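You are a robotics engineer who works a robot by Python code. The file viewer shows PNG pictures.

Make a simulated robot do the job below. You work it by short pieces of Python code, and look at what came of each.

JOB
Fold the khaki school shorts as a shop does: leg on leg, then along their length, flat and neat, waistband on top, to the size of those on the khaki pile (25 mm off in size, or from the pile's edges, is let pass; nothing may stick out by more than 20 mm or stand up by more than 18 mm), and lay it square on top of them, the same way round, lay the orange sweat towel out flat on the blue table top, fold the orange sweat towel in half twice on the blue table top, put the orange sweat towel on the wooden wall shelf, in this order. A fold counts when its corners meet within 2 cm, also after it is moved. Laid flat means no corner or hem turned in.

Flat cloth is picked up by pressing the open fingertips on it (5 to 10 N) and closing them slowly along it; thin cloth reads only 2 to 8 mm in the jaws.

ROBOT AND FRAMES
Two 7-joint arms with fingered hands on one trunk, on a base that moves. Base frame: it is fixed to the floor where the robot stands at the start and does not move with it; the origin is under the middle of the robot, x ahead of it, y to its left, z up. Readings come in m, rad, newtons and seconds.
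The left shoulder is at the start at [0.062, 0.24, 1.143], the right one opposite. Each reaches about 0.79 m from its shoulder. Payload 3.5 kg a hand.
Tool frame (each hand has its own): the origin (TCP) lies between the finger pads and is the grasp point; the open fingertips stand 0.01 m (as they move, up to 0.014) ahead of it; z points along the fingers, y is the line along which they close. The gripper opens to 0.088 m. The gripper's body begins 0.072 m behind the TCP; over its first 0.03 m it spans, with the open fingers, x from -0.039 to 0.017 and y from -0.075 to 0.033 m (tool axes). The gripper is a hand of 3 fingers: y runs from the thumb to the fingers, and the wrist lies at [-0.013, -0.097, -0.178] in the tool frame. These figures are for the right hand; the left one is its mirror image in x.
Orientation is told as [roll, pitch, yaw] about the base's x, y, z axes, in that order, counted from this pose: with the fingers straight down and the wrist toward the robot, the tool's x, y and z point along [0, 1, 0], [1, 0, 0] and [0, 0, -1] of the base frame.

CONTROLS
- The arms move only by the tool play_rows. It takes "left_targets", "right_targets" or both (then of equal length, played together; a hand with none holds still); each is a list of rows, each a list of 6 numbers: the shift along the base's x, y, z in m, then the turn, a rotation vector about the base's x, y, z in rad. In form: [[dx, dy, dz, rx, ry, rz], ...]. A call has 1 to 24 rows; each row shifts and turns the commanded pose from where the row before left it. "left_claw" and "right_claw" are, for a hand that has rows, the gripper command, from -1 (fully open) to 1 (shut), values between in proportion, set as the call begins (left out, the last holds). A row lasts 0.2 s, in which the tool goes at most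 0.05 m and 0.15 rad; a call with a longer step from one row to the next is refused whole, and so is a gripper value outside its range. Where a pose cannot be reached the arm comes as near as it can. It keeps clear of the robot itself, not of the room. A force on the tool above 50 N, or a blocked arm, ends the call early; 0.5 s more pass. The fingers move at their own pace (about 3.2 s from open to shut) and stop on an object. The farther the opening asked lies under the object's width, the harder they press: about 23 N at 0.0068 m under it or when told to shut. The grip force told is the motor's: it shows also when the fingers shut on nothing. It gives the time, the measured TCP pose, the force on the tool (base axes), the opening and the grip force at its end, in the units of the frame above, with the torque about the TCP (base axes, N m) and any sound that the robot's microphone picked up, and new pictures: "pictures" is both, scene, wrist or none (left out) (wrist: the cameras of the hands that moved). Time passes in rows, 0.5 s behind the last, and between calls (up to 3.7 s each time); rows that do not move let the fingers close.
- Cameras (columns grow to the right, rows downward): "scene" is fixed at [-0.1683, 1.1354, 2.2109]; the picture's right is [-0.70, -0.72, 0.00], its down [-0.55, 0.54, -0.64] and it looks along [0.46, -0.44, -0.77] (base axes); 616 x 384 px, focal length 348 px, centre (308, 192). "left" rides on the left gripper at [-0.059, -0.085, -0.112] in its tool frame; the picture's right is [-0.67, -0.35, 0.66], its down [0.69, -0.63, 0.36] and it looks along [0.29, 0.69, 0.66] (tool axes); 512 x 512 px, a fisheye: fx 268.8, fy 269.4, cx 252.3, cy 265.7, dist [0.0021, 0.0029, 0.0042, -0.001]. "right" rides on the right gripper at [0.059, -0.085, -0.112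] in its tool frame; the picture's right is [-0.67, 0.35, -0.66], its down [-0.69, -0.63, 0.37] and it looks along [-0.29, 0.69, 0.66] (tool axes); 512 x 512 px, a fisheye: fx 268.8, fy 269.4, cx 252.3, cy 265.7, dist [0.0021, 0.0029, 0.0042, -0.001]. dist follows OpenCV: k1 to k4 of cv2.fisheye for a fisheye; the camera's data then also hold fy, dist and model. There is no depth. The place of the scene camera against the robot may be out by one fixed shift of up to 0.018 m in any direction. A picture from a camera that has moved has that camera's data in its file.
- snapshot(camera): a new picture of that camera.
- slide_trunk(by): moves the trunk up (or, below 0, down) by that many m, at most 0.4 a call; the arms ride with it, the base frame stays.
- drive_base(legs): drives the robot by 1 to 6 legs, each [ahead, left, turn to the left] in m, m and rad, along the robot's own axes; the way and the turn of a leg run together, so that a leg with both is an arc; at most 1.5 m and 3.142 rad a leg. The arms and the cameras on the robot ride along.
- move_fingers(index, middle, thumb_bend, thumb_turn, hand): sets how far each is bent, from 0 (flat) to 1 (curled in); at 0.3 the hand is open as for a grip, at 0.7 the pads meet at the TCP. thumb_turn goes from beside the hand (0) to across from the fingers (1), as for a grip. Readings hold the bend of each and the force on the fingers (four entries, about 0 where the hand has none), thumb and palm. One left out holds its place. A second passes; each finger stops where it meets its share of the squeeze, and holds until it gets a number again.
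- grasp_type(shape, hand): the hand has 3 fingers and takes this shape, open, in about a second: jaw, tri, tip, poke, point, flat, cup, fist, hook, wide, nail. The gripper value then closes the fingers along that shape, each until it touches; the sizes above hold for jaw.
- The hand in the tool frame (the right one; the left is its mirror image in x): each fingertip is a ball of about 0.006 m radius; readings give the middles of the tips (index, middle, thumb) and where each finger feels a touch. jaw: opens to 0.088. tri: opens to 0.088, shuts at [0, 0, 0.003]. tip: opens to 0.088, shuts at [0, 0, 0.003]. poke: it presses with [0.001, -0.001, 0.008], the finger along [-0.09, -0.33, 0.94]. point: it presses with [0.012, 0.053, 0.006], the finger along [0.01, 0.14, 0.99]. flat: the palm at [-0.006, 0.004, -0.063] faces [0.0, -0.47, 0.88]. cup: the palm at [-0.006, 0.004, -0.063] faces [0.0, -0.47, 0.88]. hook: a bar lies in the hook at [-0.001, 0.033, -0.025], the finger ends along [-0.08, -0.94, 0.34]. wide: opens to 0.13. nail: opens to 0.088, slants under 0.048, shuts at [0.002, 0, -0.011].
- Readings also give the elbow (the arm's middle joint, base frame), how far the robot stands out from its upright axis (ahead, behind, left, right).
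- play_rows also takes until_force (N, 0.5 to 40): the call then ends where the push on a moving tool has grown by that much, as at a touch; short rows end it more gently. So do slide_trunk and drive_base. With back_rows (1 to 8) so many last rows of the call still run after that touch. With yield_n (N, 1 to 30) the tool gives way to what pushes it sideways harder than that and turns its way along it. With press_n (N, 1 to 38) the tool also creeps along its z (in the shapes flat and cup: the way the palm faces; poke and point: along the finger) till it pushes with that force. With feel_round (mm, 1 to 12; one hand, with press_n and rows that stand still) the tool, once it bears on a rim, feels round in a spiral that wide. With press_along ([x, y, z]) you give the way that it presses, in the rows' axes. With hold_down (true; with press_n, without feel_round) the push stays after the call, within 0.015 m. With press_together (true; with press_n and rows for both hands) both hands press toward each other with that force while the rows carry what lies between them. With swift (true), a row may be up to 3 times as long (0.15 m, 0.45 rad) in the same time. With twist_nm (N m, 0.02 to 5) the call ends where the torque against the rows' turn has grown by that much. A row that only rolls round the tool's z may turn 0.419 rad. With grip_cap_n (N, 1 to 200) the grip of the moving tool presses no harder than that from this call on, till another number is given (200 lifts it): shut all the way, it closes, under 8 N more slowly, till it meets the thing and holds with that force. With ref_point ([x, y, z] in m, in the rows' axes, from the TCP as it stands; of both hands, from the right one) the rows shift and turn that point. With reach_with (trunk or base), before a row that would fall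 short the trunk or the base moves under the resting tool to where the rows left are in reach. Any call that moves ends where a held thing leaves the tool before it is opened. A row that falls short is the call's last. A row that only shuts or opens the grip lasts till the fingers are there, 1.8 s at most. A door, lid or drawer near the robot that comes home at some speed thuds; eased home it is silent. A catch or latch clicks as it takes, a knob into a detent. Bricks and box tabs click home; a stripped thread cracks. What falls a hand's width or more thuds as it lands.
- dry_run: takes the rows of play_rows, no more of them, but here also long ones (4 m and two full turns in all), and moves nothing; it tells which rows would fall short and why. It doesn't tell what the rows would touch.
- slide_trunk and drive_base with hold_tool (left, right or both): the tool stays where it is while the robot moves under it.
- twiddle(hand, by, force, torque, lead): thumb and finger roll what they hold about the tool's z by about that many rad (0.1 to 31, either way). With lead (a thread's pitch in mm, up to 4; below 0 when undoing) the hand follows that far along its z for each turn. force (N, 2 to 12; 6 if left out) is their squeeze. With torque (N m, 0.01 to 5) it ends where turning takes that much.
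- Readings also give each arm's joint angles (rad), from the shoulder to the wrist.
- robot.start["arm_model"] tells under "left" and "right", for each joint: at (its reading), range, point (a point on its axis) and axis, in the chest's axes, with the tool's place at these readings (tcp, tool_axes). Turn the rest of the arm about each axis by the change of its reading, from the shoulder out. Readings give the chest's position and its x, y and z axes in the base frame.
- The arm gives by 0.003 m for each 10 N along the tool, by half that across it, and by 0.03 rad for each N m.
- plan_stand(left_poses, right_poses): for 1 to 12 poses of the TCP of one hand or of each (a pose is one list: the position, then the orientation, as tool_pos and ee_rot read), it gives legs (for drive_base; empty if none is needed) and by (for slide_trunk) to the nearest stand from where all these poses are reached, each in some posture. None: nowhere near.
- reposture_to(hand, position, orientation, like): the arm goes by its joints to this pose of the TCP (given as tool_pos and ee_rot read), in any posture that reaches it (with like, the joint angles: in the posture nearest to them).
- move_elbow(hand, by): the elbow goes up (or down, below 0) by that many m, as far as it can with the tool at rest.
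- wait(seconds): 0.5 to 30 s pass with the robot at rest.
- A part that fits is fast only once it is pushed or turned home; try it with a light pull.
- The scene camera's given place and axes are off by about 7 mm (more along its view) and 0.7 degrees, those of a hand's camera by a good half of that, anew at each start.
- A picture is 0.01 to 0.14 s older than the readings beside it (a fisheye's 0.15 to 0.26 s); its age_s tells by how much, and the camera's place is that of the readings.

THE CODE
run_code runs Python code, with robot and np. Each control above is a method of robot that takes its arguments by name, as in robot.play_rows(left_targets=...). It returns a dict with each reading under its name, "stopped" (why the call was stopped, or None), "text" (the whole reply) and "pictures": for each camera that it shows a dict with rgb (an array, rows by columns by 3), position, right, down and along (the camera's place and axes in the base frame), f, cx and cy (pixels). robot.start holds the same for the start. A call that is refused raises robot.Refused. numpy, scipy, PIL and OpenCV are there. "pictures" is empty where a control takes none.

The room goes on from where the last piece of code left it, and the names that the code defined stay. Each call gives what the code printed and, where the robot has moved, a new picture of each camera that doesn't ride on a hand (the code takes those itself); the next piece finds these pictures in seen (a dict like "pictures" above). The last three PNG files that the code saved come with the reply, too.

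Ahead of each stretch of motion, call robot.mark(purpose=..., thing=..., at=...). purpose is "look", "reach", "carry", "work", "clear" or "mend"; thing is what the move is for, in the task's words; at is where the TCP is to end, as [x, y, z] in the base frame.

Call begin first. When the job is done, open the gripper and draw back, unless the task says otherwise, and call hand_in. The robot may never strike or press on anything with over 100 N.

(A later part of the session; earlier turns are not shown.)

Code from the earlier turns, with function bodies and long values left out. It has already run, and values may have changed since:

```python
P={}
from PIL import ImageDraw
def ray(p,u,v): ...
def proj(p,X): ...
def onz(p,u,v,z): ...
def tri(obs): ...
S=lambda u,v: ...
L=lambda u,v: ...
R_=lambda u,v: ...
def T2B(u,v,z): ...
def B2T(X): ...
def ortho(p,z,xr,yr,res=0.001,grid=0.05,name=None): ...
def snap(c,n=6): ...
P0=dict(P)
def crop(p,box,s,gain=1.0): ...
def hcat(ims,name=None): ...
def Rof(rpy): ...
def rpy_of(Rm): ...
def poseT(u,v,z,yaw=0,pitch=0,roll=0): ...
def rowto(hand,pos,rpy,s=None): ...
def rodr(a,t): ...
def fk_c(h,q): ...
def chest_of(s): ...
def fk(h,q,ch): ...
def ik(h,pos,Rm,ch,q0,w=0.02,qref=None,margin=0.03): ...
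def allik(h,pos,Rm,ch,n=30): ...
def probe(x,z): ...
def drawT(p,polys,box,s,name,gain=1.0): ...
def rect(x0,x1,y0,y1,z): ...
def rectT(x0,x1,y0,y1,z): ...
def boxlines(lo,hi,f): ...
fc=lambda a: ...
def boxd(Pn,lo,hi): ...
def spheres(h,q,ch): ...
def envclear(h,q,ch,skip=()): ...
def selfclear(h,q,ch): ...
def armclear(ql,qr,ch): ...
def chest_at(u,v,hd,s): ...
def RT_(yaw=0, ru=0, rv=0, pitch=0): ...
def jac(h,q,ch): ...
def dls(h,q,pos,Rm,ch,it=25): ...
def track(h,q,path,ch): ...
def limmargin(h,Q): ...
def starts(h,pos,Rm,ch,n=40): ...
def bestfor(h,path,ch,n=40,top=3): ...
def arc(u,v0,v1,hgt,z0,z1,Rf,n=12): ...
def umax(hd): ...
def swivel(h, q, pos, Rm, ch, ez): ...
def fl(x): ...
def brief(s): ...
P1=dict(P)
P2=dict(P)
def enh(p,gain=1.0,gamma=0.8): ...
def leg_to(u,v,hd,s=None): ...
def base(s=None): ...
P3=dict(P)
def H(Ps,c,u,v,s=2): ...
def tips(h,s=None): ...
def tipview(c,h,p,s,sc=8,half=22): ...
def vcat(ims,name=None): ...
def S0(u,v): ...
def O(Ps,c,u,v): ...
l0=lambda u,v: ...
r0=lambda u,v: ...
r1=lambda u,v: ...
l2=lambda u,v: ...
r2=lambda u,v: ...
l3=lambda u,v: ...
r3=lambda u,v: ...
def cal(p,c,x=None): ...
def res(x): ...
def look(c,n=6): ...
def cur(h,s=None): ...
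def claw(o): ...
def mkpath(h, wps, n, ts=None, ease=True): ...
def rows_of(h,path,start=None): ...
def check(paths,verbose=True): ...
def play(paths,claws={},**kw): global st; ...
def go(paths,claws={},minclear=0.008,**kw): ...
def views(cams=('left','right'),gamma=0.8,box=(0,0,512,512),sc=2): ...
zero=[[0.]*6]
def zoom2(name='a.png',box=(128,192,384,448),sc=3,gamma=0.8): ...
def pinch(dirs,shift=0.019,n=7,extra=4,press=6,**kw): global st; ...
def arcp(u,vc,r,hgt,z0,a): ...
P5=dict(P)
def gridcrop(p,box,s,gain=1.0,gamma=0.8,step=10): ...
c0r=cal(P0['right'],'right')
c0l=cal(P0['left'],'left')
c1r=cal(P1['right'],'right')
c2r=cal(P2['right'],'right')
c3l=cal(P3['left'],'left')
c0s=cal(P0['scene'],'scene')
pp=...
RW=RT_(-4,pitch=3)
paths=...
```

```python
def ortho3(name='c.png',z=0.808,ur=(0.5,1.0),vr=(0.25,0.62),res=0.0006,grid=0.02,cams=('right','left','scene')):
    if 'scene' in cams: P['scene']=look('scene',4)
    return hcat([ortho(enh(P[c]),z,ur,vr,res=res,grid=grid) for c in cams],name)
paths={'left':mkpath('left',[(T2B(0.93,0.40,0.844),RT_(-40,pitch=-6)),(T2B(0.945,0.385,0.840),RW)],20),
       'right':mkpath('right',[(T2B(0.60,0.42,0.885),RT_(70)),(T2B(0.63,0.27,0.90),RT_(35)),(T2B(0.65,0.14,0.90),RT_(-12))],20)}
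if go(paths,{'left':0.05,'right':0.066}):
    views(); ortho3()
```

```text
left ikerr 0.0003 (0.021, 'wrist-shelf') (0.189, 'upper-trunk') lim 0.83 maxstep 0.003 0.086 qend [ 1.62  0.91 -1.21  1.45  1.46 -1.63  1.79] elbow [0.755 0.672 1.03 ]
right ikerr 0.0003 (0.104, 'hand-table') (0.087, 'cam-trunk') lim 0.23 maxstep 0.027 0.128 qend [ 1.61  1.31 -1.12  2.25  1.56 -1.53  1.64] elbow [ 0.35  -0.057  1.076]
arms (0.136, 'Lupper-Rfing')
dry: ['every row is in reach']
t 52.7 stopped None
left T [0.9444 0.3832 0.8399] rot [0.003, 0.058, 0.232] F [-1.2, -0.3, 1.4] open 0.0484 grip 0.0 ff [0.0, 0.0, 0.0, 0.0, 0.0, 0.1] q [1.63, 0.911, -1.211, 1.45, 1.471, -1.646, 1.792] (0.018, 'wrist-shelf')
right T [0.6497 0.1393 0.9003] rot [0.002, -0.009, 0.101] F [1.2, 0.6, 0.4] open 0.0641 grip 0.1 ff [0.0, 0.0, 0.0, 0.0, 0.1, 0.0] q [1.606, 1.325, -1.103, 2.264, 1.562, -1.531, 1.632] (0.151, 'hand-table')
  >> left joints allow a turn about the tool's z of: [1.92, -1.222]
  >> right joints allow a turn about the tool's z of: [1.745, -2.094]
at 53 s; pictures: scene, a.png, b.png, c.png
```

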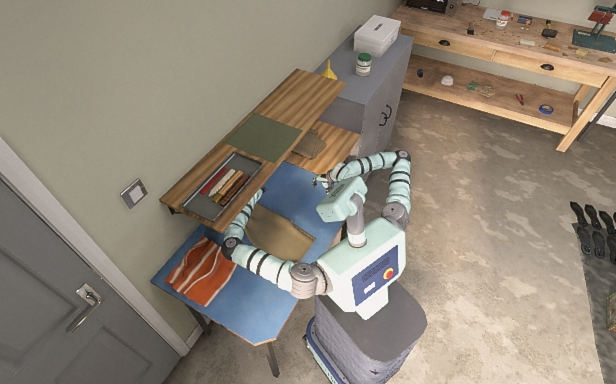

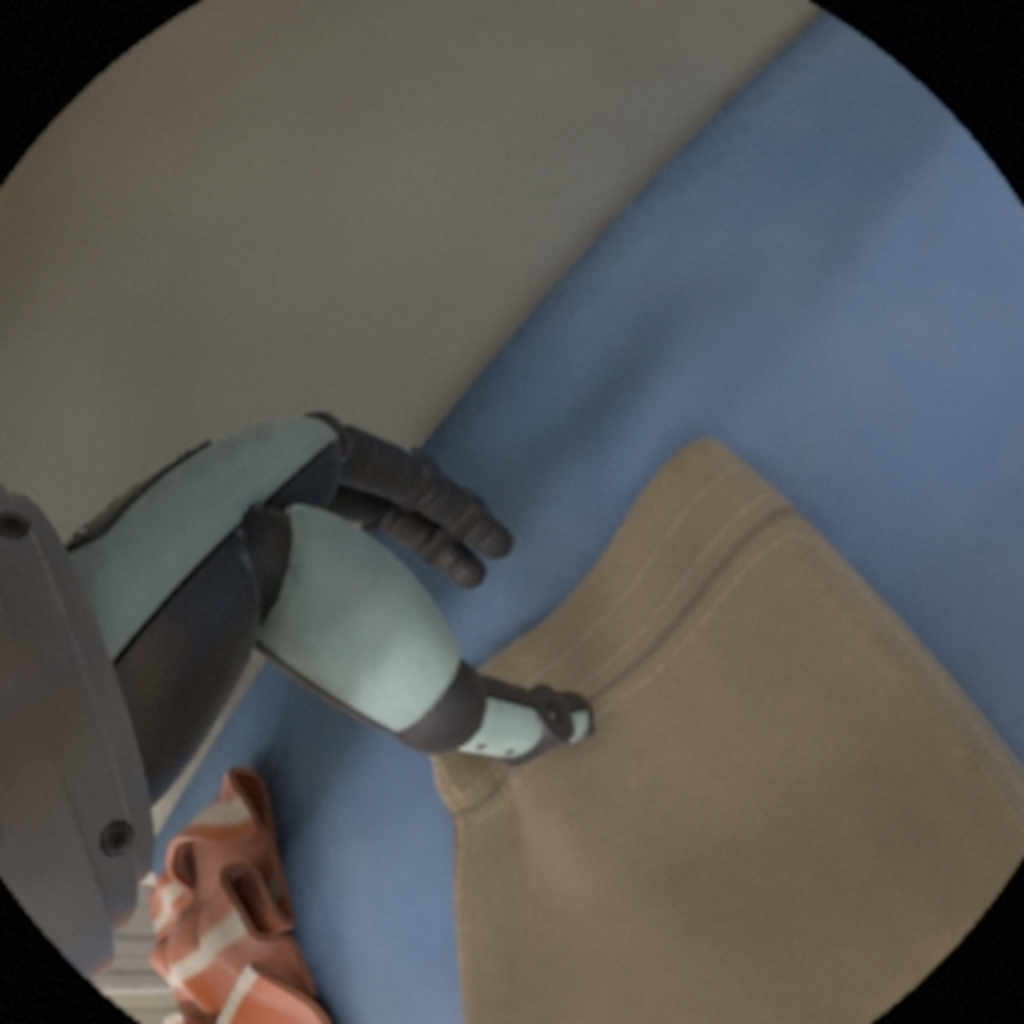

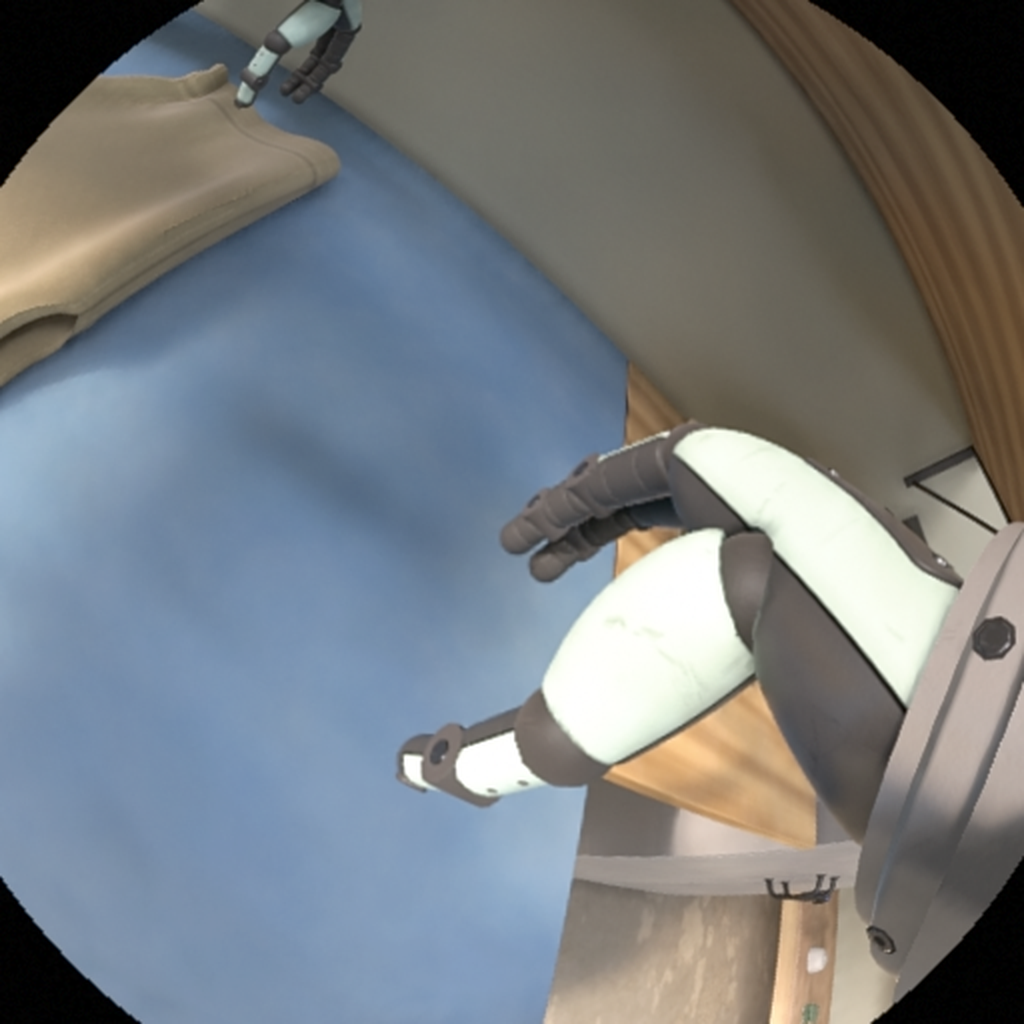

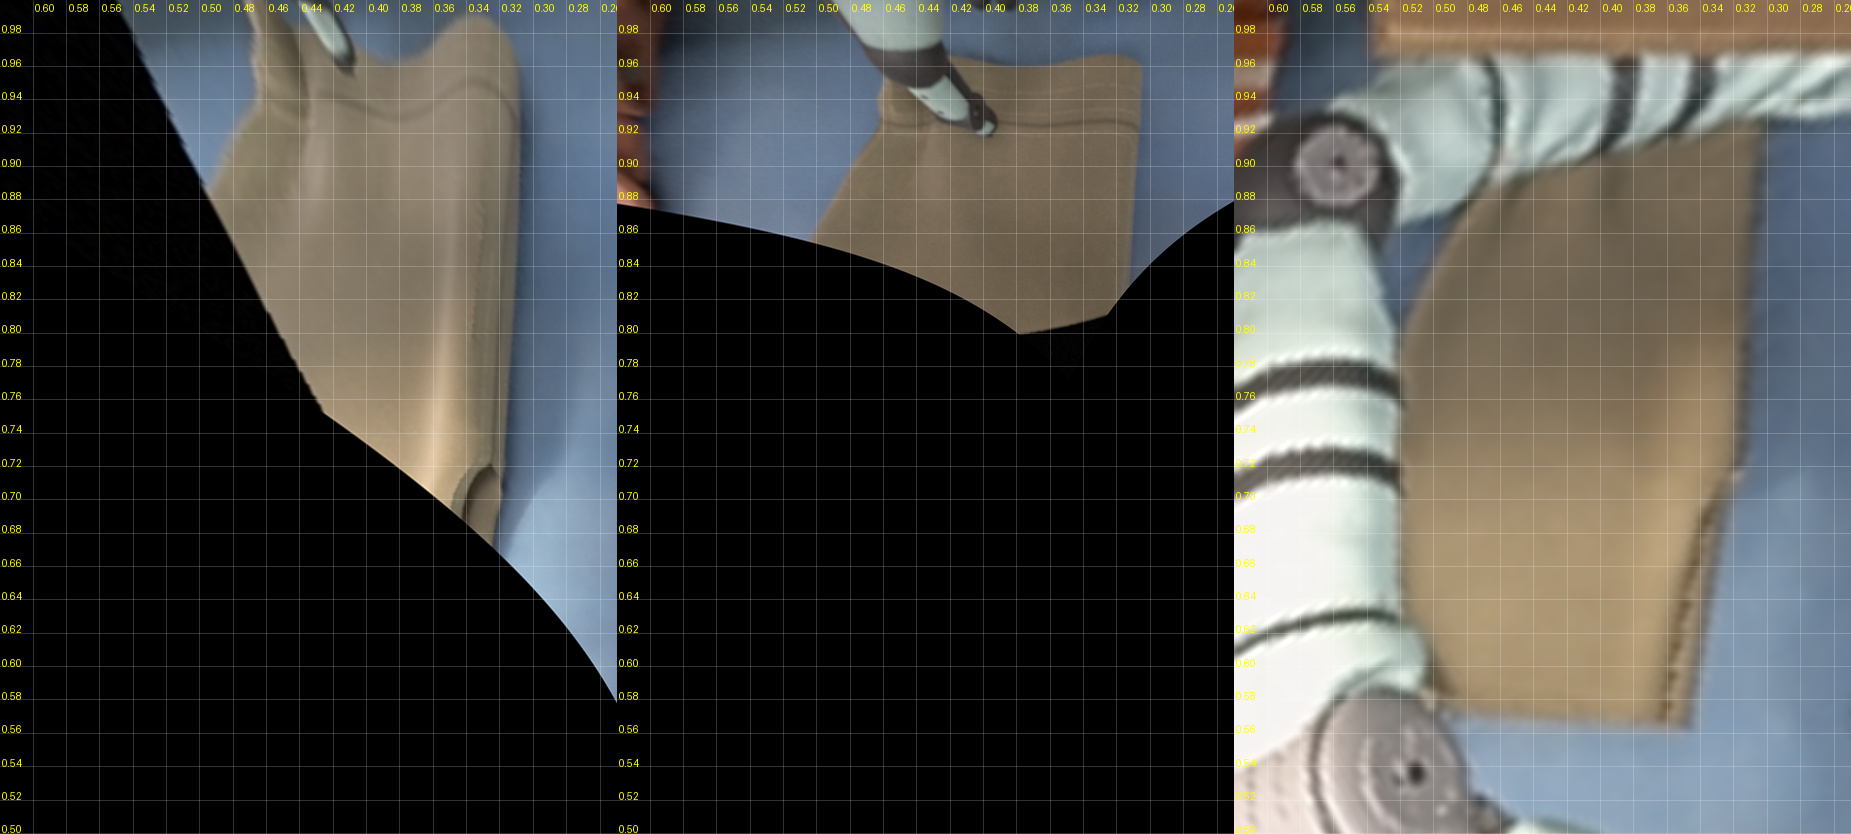

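```python
play({'left':mkpath('left',[(T2B(0.944,0.384,0.814),RW)],5)})
st=robot.play_rows(left_targets=[[0,0,-0.001,0,0,0]]*2+zero*3,press_n=6); brief(st)
print([B2T(t) for t in tips('left')])
robot.mark(purpose='work',thing='khaki school shorts: pinch the waistband',at=fl(T2B(0.921,0.385,0.812)))
pinch({'left':-RT_(-4)[:,1]},shift=0.022,n=8,extra=3,press=6,grip_cap_n=9)
print([B2T(t) for t in tips('left')])
views(cams=('left',)); P['right']=look('right',4); crop(enh(P['right']),(0,0,220,200),6).save('b.png')
```

```text
t 54.9 stopped None
left T [0.9442 0.3852 0.8137] rot [0.009, 0.051, 0.239] F [-1.6, 0.4, 1.0] open 0.0487 grip 0.1 ff [0.1, 0.0, 0.0, 0.1, 0.1, 0.0] q [1.587, 0.895, -1.225, 1.449, 1.408, -1.609, 1.81] (0.042, 'fore-shelf')
right T [0.6497 0.1393 0.9002] rot [0.002, -0.009, 0.103] F [1.0, 0.7, 0.5] open 0.0641 grip 0.0 ff [0.0, 0.0, 0.1, 0.1, 0.1, 0.0] q [1.606, 1.325, -1.103, 2.264, 1.562, -1.531, 1.63] (0.151, 'hand-table')
  >> left joints allow a turn about the tool's z of: [1.92, -1.222]
t 56.3 stopped None
left T [0.9446 0.3847 0.8114] rot [0.007, 0.052, 0.241] F [-2.4, -1.3, 5.5] open 0.0496 grip 0.2 ff [0.0, 1.0, 0.0, 0.0, 0.0, 0.0] q [1.583, 0.89, -1.225, 1.438, 1.405, -1.602, 1.805] (0.043, 'fore-shelf')
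right T [0.6496 0.1394 0.8996] rot [0.002, -0.009, 0.101] F [0.7, 0.0, 0.7] open 0.0641 grip 0.2 ff [0.0, 0.0, 0.0, 0.0, 0.0, 0.1] q [1.604, 1.321, -1.105, 2.262, 1.559, -1.529, 1.63] (0.15, 'hand-table')
  >> left_mean force: [-2.08, -0.68, 5.22]
  >> left_touch: [-, [0.0051, 0.0293, 0.0089], -]
  >> right_mean force: [0.68, -0.09, 0.78]
  >> left joints allow a turn about the tool's z of: [1.92, -1.222]
[array([0.9743, 0.3783, 0.8063]), array([0.9748, 0.3916, 0.8064]), array([0.9129, 0.3874, 0.8094])]
t 59.0 stopped None
left T [0.9227 0.3866 0.8136] rot [0.007, 0.049, 0.241] F [0.8, -0.3, 6.9] open 0.0 grip 8.6 ff [0.0, 0.1, 0.1, 0.0, 0.0, 0.1] q [1.58, 0.922, -1.232, 1.55, 1.419, -1.655, 1.899] (0.041, 'fore-shelf')
right T [0.6496 0.1395 0.8998] rot [0.002, -0.009, 0.103] F [0.9, -0.3, 0.7] open 0.0641 grip 0.1 ff [0.0, 0.1, 0.0, 0.0, 0.1, 0.0] q [1.606, 1.321, -1.105, 2.262, 1.56, -1.529, 1.63] (0.151, 'hand-table')
  >> left_mean force: [1.69, -0.07, 7.81]
  >> right_mean force: [0.95, -0.36, 0.69]
  >> left joints allow a turn about the tool's z of: [2.094, -1.396]
[array([0.9231, 0.3813, 0.8102]), array([0.9252, 0.3966, 0.8097]), array([0.907 , 0.3875, 0.8115])]
at 59 s; pictures: scene, a.png, b.png
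```

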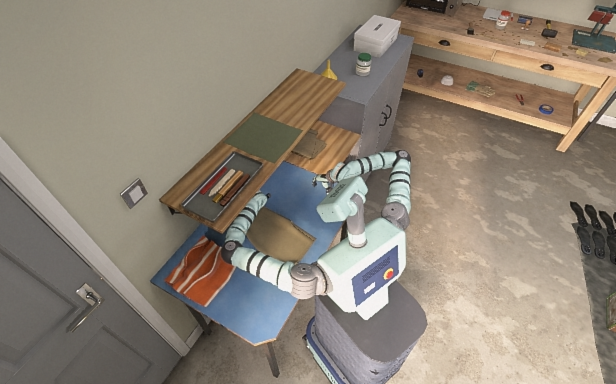

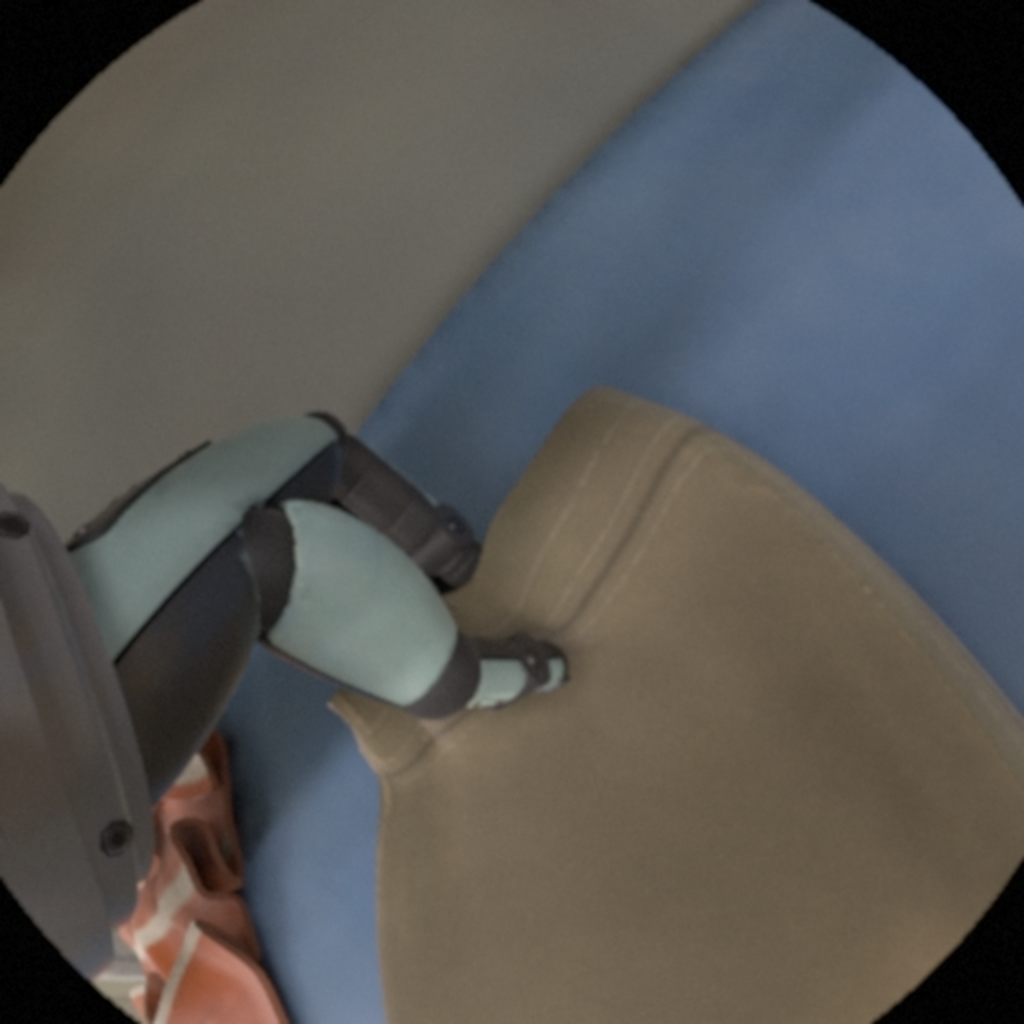

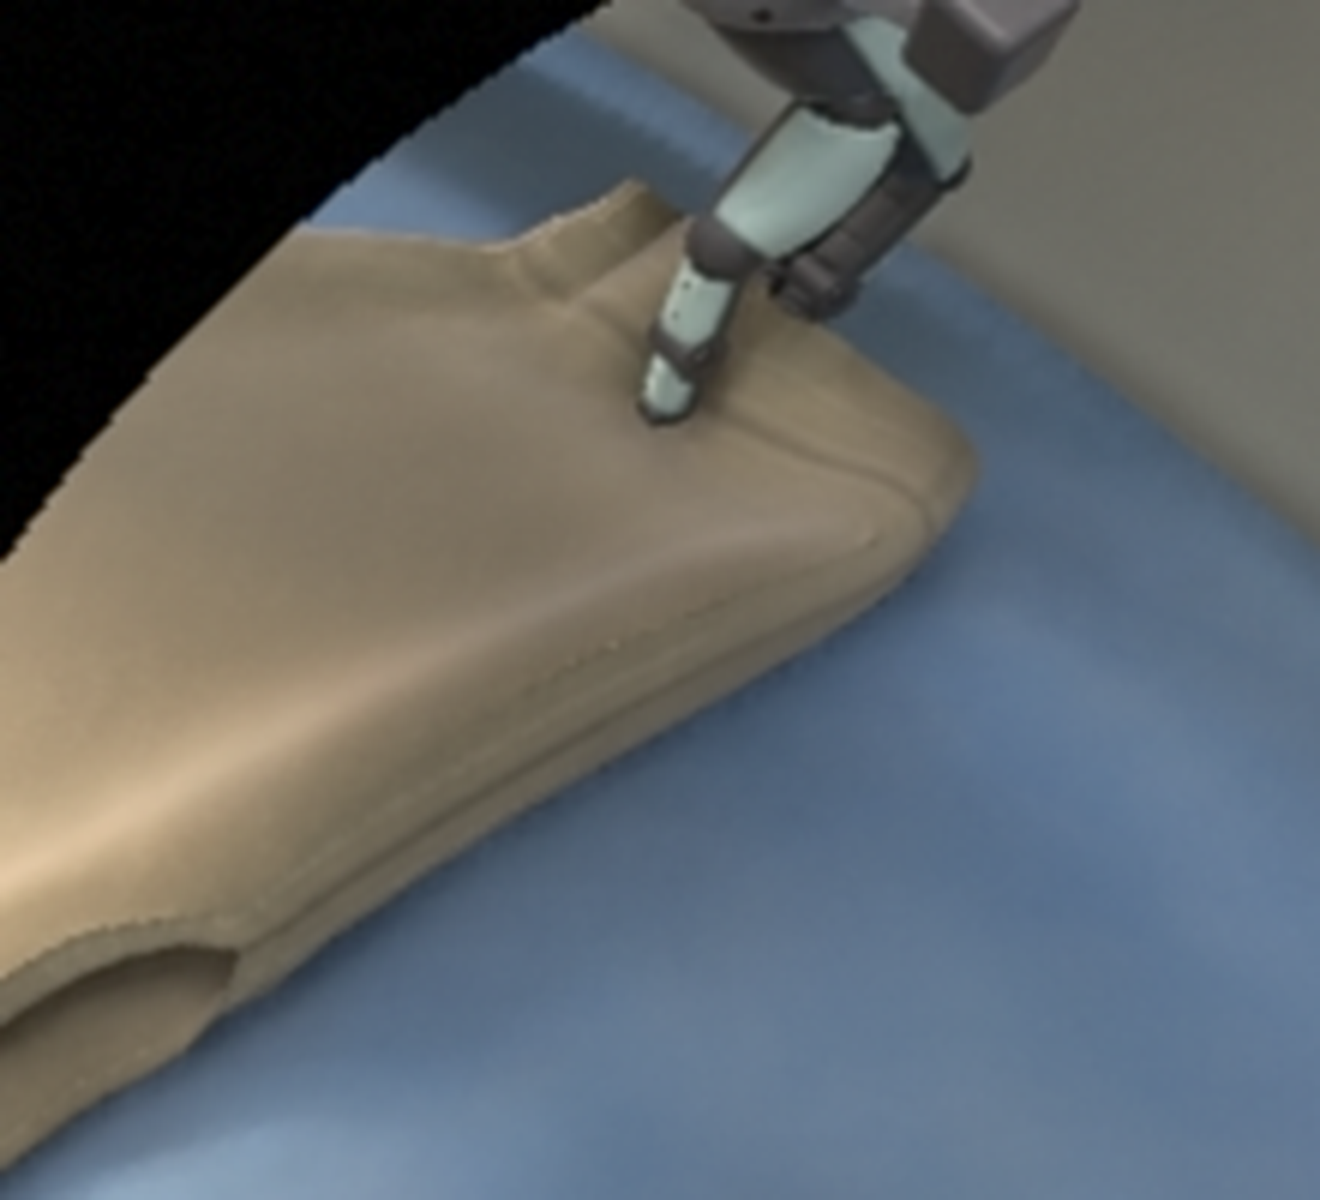

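```python
robot.mark(purpose='work',thing='khaki school shorts: fold the waistband down over the legs',at=fl(T2B(0.546,0.41,0.83)))
paths={'left':mkpath('left',[(T2B(0.915,0.387,0.845),RT_(-4,pitch=-10)),(T2B(0.89,0.388,0.89),RT_(-4,pitch=-26))],8)}
if go(paths):
    views(cams=('left',)); P['right']=look('right',4); crop(enh(P['right']),(0,0,220,200),6).save('b.png'); crop(look('scene'),(200,130,400,320),5).save('c.png')
```

```text
left ikerr 0.0000 (0.025, 'fore-shelf') (0.194, 'upper-trunk') lim 0.52 maxstep 0.014 0.082 qend [ 1.62  1.   -1.3   1.99  1.1  -2.    2.38] elbow [0.752 0.697 1.038]
arms (0.158, 'Lwrist-Rcam')
dry: ['every row is in reach']
t 61.5 stopped None
left T [0.8897 0.3882 0.8879] rot [0.003, -0.454, 0.225] F [-0.3, -0.6, -0.9] open 0.0 grip 9.0 ff [0.1, 0.0, 0.1, 0.1, 0.0, 0.1] q [1.604, 1.0, -1.276, 2.0, 1.098, -2.016, 2.368] (0.029, 'fore-shelf')
right T [0.6499 0.1391 0.9   ] rot [0.002, -0.007, 0.094] F [0.6, 1.0, 0.3] open 0.0641 grip 0.0 ff [0.1, 0.1, 0.0, 0.0, 0.0, 0.0] q [1.609, 1.321, -1.107, 2.262, 1.564, -1.536, 1.641] (0.151, 'hand-table')
  >> left joints allow a turn about the tool's z of: [5.585, -0.349]
at 62 s; pictures: scene, a.png, b.png, c.png
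```

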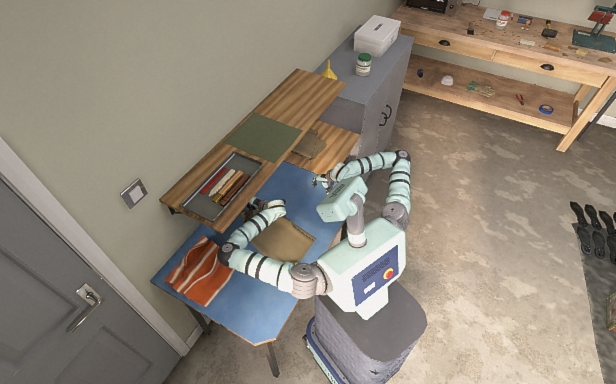

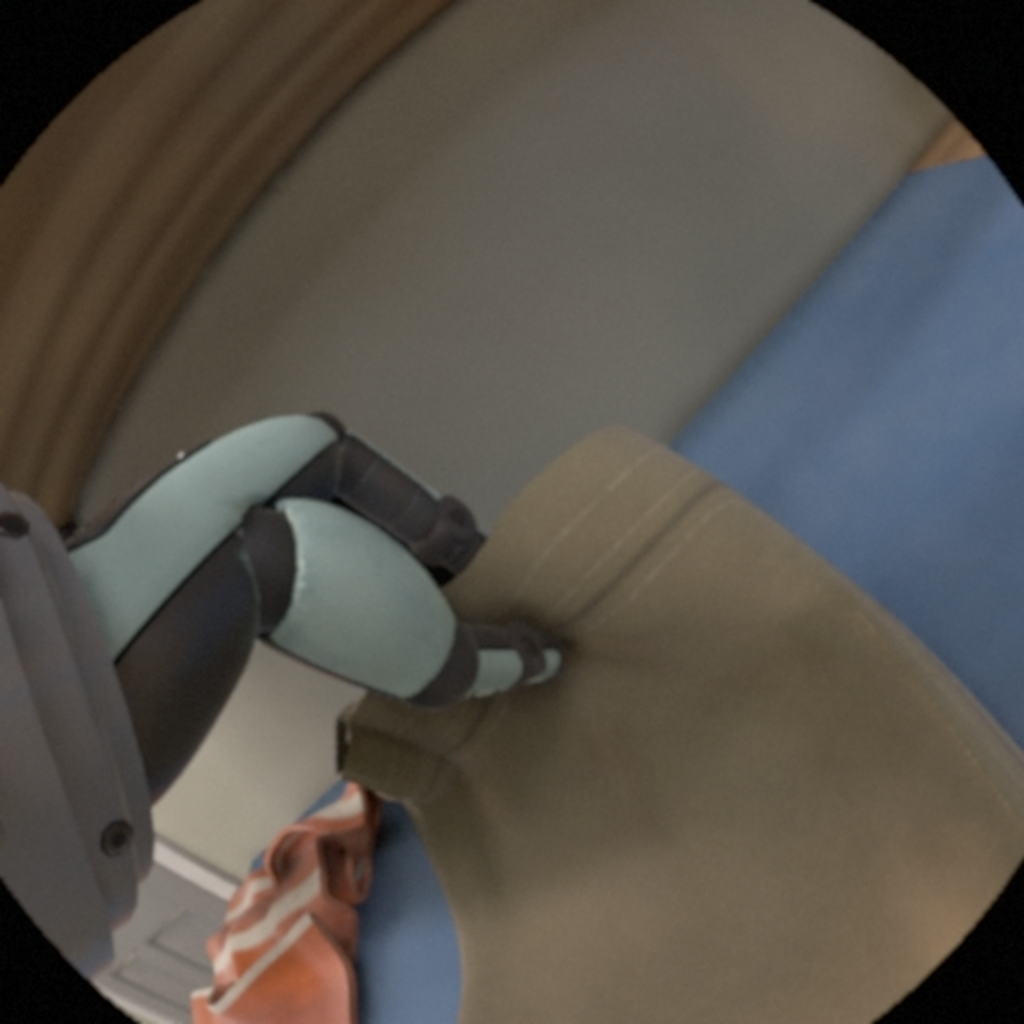

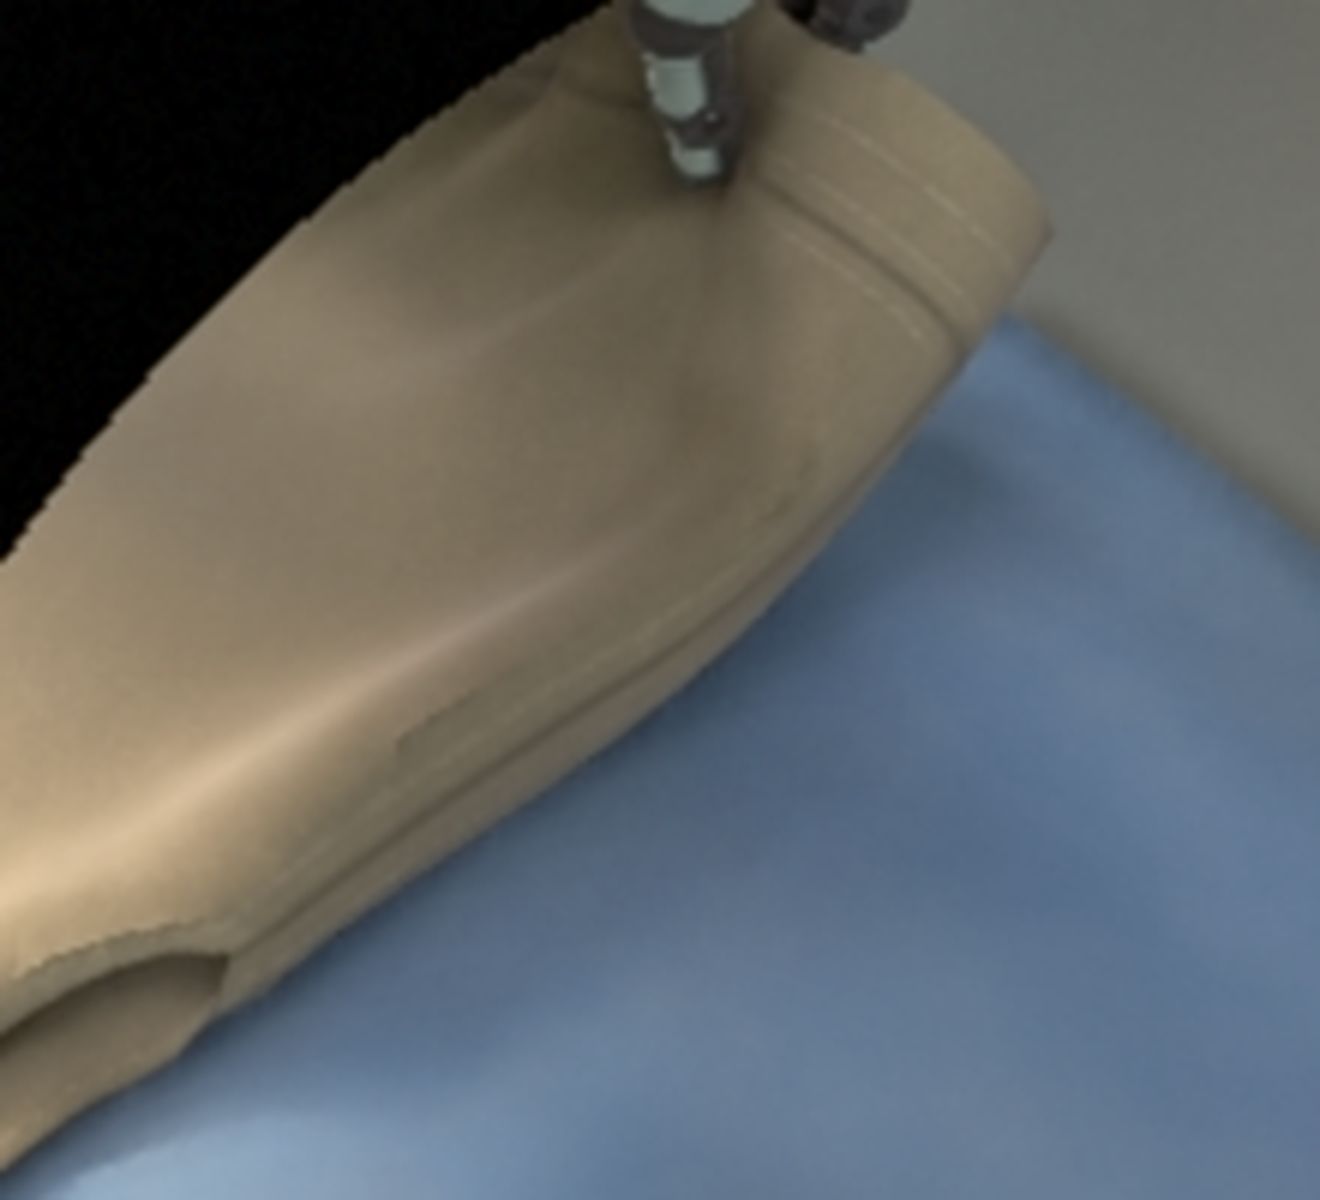

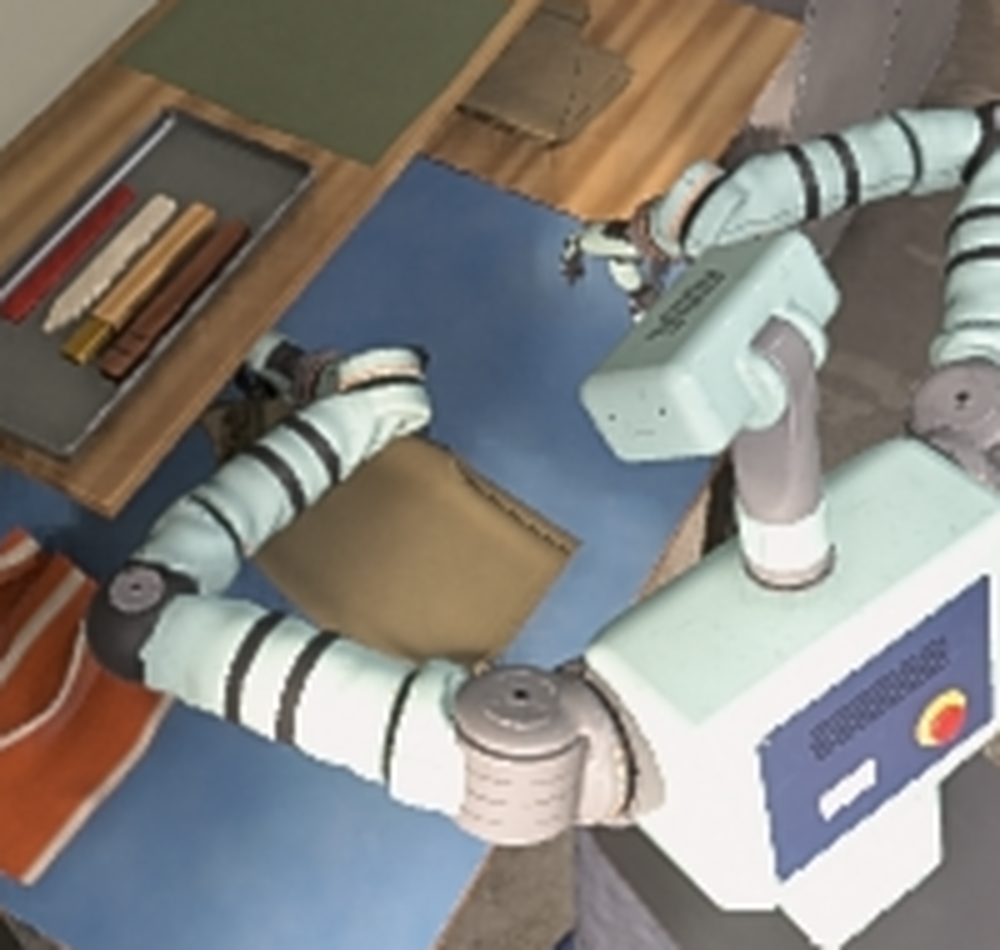

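```python
paths={'left':mkpath('left',[(T2B(0.872,0.389,0.918),RT_(-4,pitch=-28)),(T2B(0.85,0.39,0.938),RT_(-4,pitch=-28))],5)}
if go(paths):
    b=base(); st=robot.drive_base(legs=[leg_to(b[0]-0.22,b[1]+0.015,b[2])]); brief(st); print(base())
    views(); crop(look('scene'),(200,130,400,320),5).save('c.png')
```

```text
left ikerr 0.0001 (0.003, 'fore-shelf') (0.157, 'wrist-trunk') lim 0.37 maxstep 0.016 0.014 qend [ 1.69  1.01 -1.23  2.14  1.32 -2.28  2.54] elbow [0.753 0.693 1.056]
arms (0.133, 'Lcam-Rcam')
dry: ['every row is in reach']
NOT MOVED
at 62 s; pictures: scene
```

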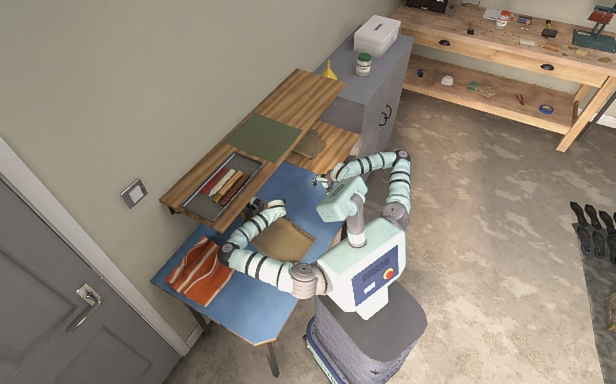

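```python
b=base(); st=robot.drive_base(legs=[leg_to(b[0]-0.08,b[1]+0.02,b[2])],hold_tool='left'); brief(st); print(base())
paths={'left':mkpath('left',[(T2B(0.872,0.389,0.918),RT_(-4,pitch=-28)),(T2B(0.85,0.39,0.938),RT_(-4,pitch=-28))],5)}
if go(paths):
    b=base(); st=robot.drive_base(legs=[leg_to(b[0]-0.21,b[1]+0.014,b[2])]); brief(st); print(base())
views(); crop(look('scene'),(200,130,400,320),5).save('c.png')
```

```text
t 64.0 stopped None
left T [0.8906 0.3877 0.8867] rot [-0.003, -0.452, 0.229] F [-0.6, 1.0, 0.1] open 0.0 grip 9.1 ff [0.1, 0.1, 0.0, 0.0, 0.0, 0.0] q [1.637, 0.93, -1.292, 1.655, 0.946, -1.672, 2.093] (0.055, 'wrist-shelf')
right T [0.5708 0.1589 0.8992] rot [0.002, -0.007, 0.094] F [-0.1, 0.4, 0.8] open 0.0641 grip 0.0 ff [0.0, 0.0, 0.1, 0.1, 0.0, 0.1] q [1.606, 1.321, -1.107, 2.262, 1.56, -1.536, 1.642] (0.15, 'hand-table')
(np.float64(0.1669), np.float64(0.5132), np.float64(-24.1))
left ikerr 0.0004 (0.049, 'wrist-shelf') (0.191, 'upper-trunk') lim 0.68 maxstep 0.017 0.014 qend [ 1.69  0.98 -1.25  1.83  1.09 -1.9   2.2 ] elbow [0.675 0.702 1.055]
arms (0.17, 'Lwrist-Rcam')
dry: ['every row is in reach']
t 65.7 stopped None
left T [0.8492 0.3901 0.9382] rot [0.0, -0.487, 0.235] F [-0.3, -0.5, 0.3] open 0.0 grip 9.0 ff [0.1, 0.0, 0.0, 0.0, 0.0, 0.0] q [1.686, 0.97, -1.225, 1.834, 1.096, -1.927, 2.204] (0.051, 'hand-shelf')
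right T [0.5702 0.159  0.8996] rot [0.002, -0.007, 0.094] F [-0.5, 0.5, 0.5] open 0.0641 grip 0.1 ff [0.0, 0.1, 0.0, 0.1, 0.0, 0.0] q [1.606, 1.321, -1.107, 2.262, 1.56, -1.536, 1.642] (0.151, 'hand-table')
  >> left joints allow a turn about the tool's z of: [5.411, -0.524]
t 68.1 stopped None
left T [0.641  0.4048 0.9381] rot [0.0, -0.487, 0.235] F [-0.1, 0.3, 0.2] open 0.0 grip 9.1 ff [0.0, 0.0, 0.0, 0.0, 0.1, 0.1] q [1.686, 0.97, -1.225, 1.831, 1.094, -1.923, 2.203] (0.16, 'fing-shelf')
right T [0.3616 0.1731 0.8993] rot [0.002, -0.007, 0.094] F [0.5, -0.2, 1.6] open 0.0641 grip 0.1 ff [0.0, 0.1, 0.0, 0.0, 0.1, 0.0] q [1.606, 1.321, -1.107, 2.262, 1.56, -1.536, 1.642] (0.195, 'hand-table')
(np.float64(-0.0417), np.float64(0.5252), np.float64(-23.93))
at 69 s; pictures: scene, a.png, b.png, c.png
```

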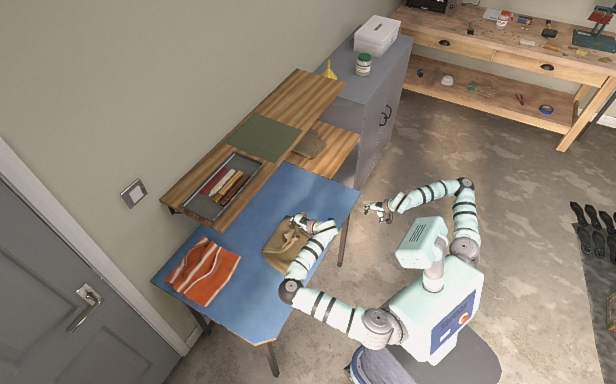

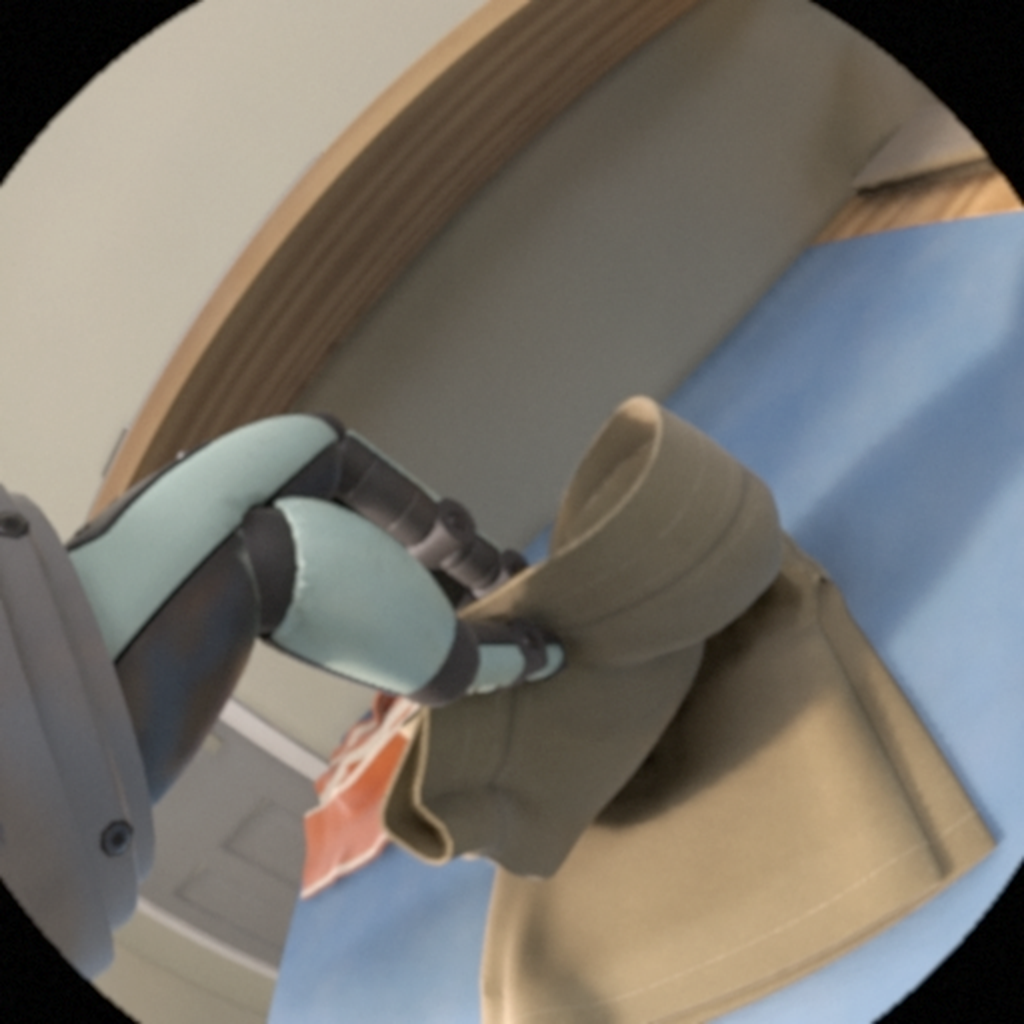

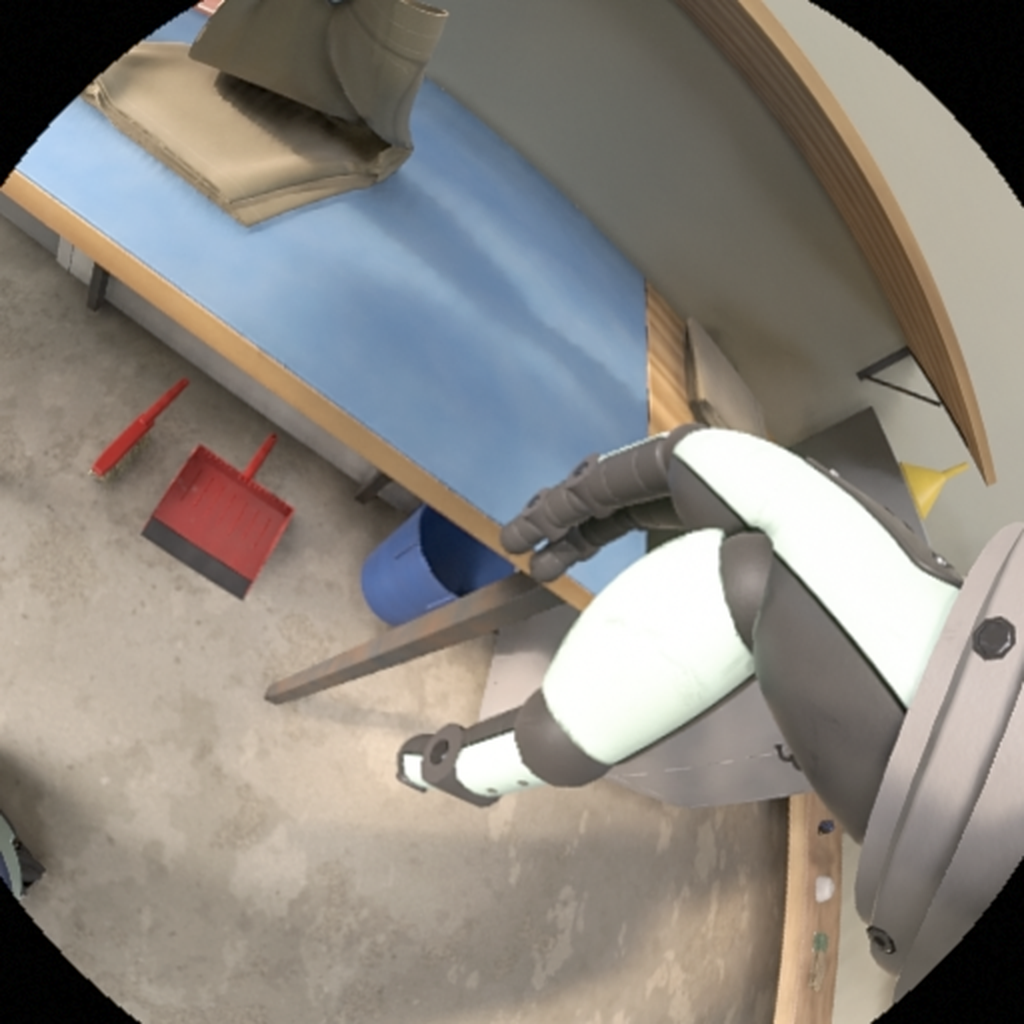

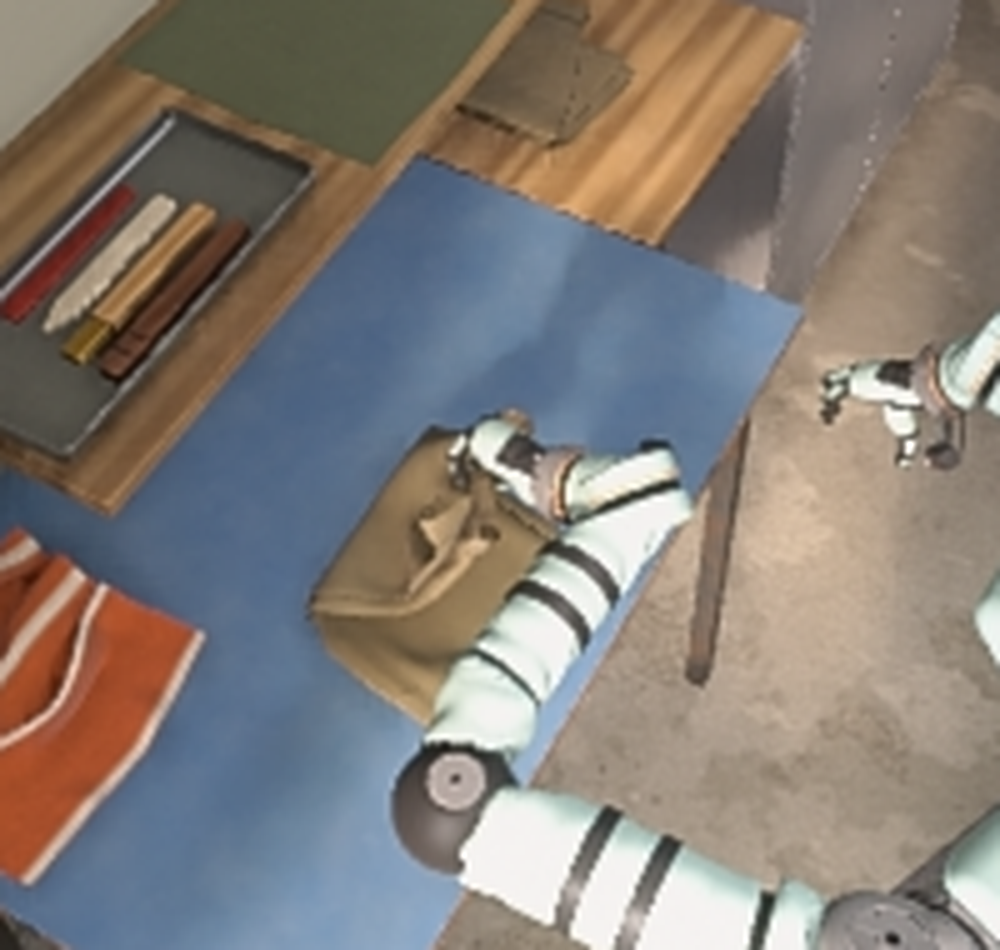

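```python
ortho3(z=0.806,ur=(0.45,0.85),vr=(0.25,0.62))
for k,o in {'inner hem low':[H(P,'left',997,842),H(P,'right',248,227)],'crotch':[H(P,'left',823,578),H(P,'right',374,181)],'inner hem up':[H(P,'left',946,878),H(P,'right',226,205)],
   'waist centre corner':[H(P,'left',640,398),H(P,'right',448,13)],'drooping':[H(P,'left',540,877),H(P,'right',189,57)]}.items():
    X,e=tri(o); print(k,B2T(X),e)
crop(enh(P['right']),(20,0,250,130),7).save('a.png')
```

```text
inner hem low [0.5631 0.3442 0.8016] [0.0005920597369056127, 0.0005920597369057792]
crotch [0.7163 0.3201 0.802 ] [0.0013074948973606938, 0.0013074948973608078]
inner hem up [0.5645 0.3642 0.8046] [0.0003098562068291863, 0.0003098562068291386]
waist centre corner [0.6372 0.3389 0.9585] [4.88424754238682e-05, 4.884247542378664e-05]
drooping [0.6602 0.5036 0.8262] [0.004663593264919538, 0.004663593264919765]
at 69 s; pictures: c.png, a.png
```

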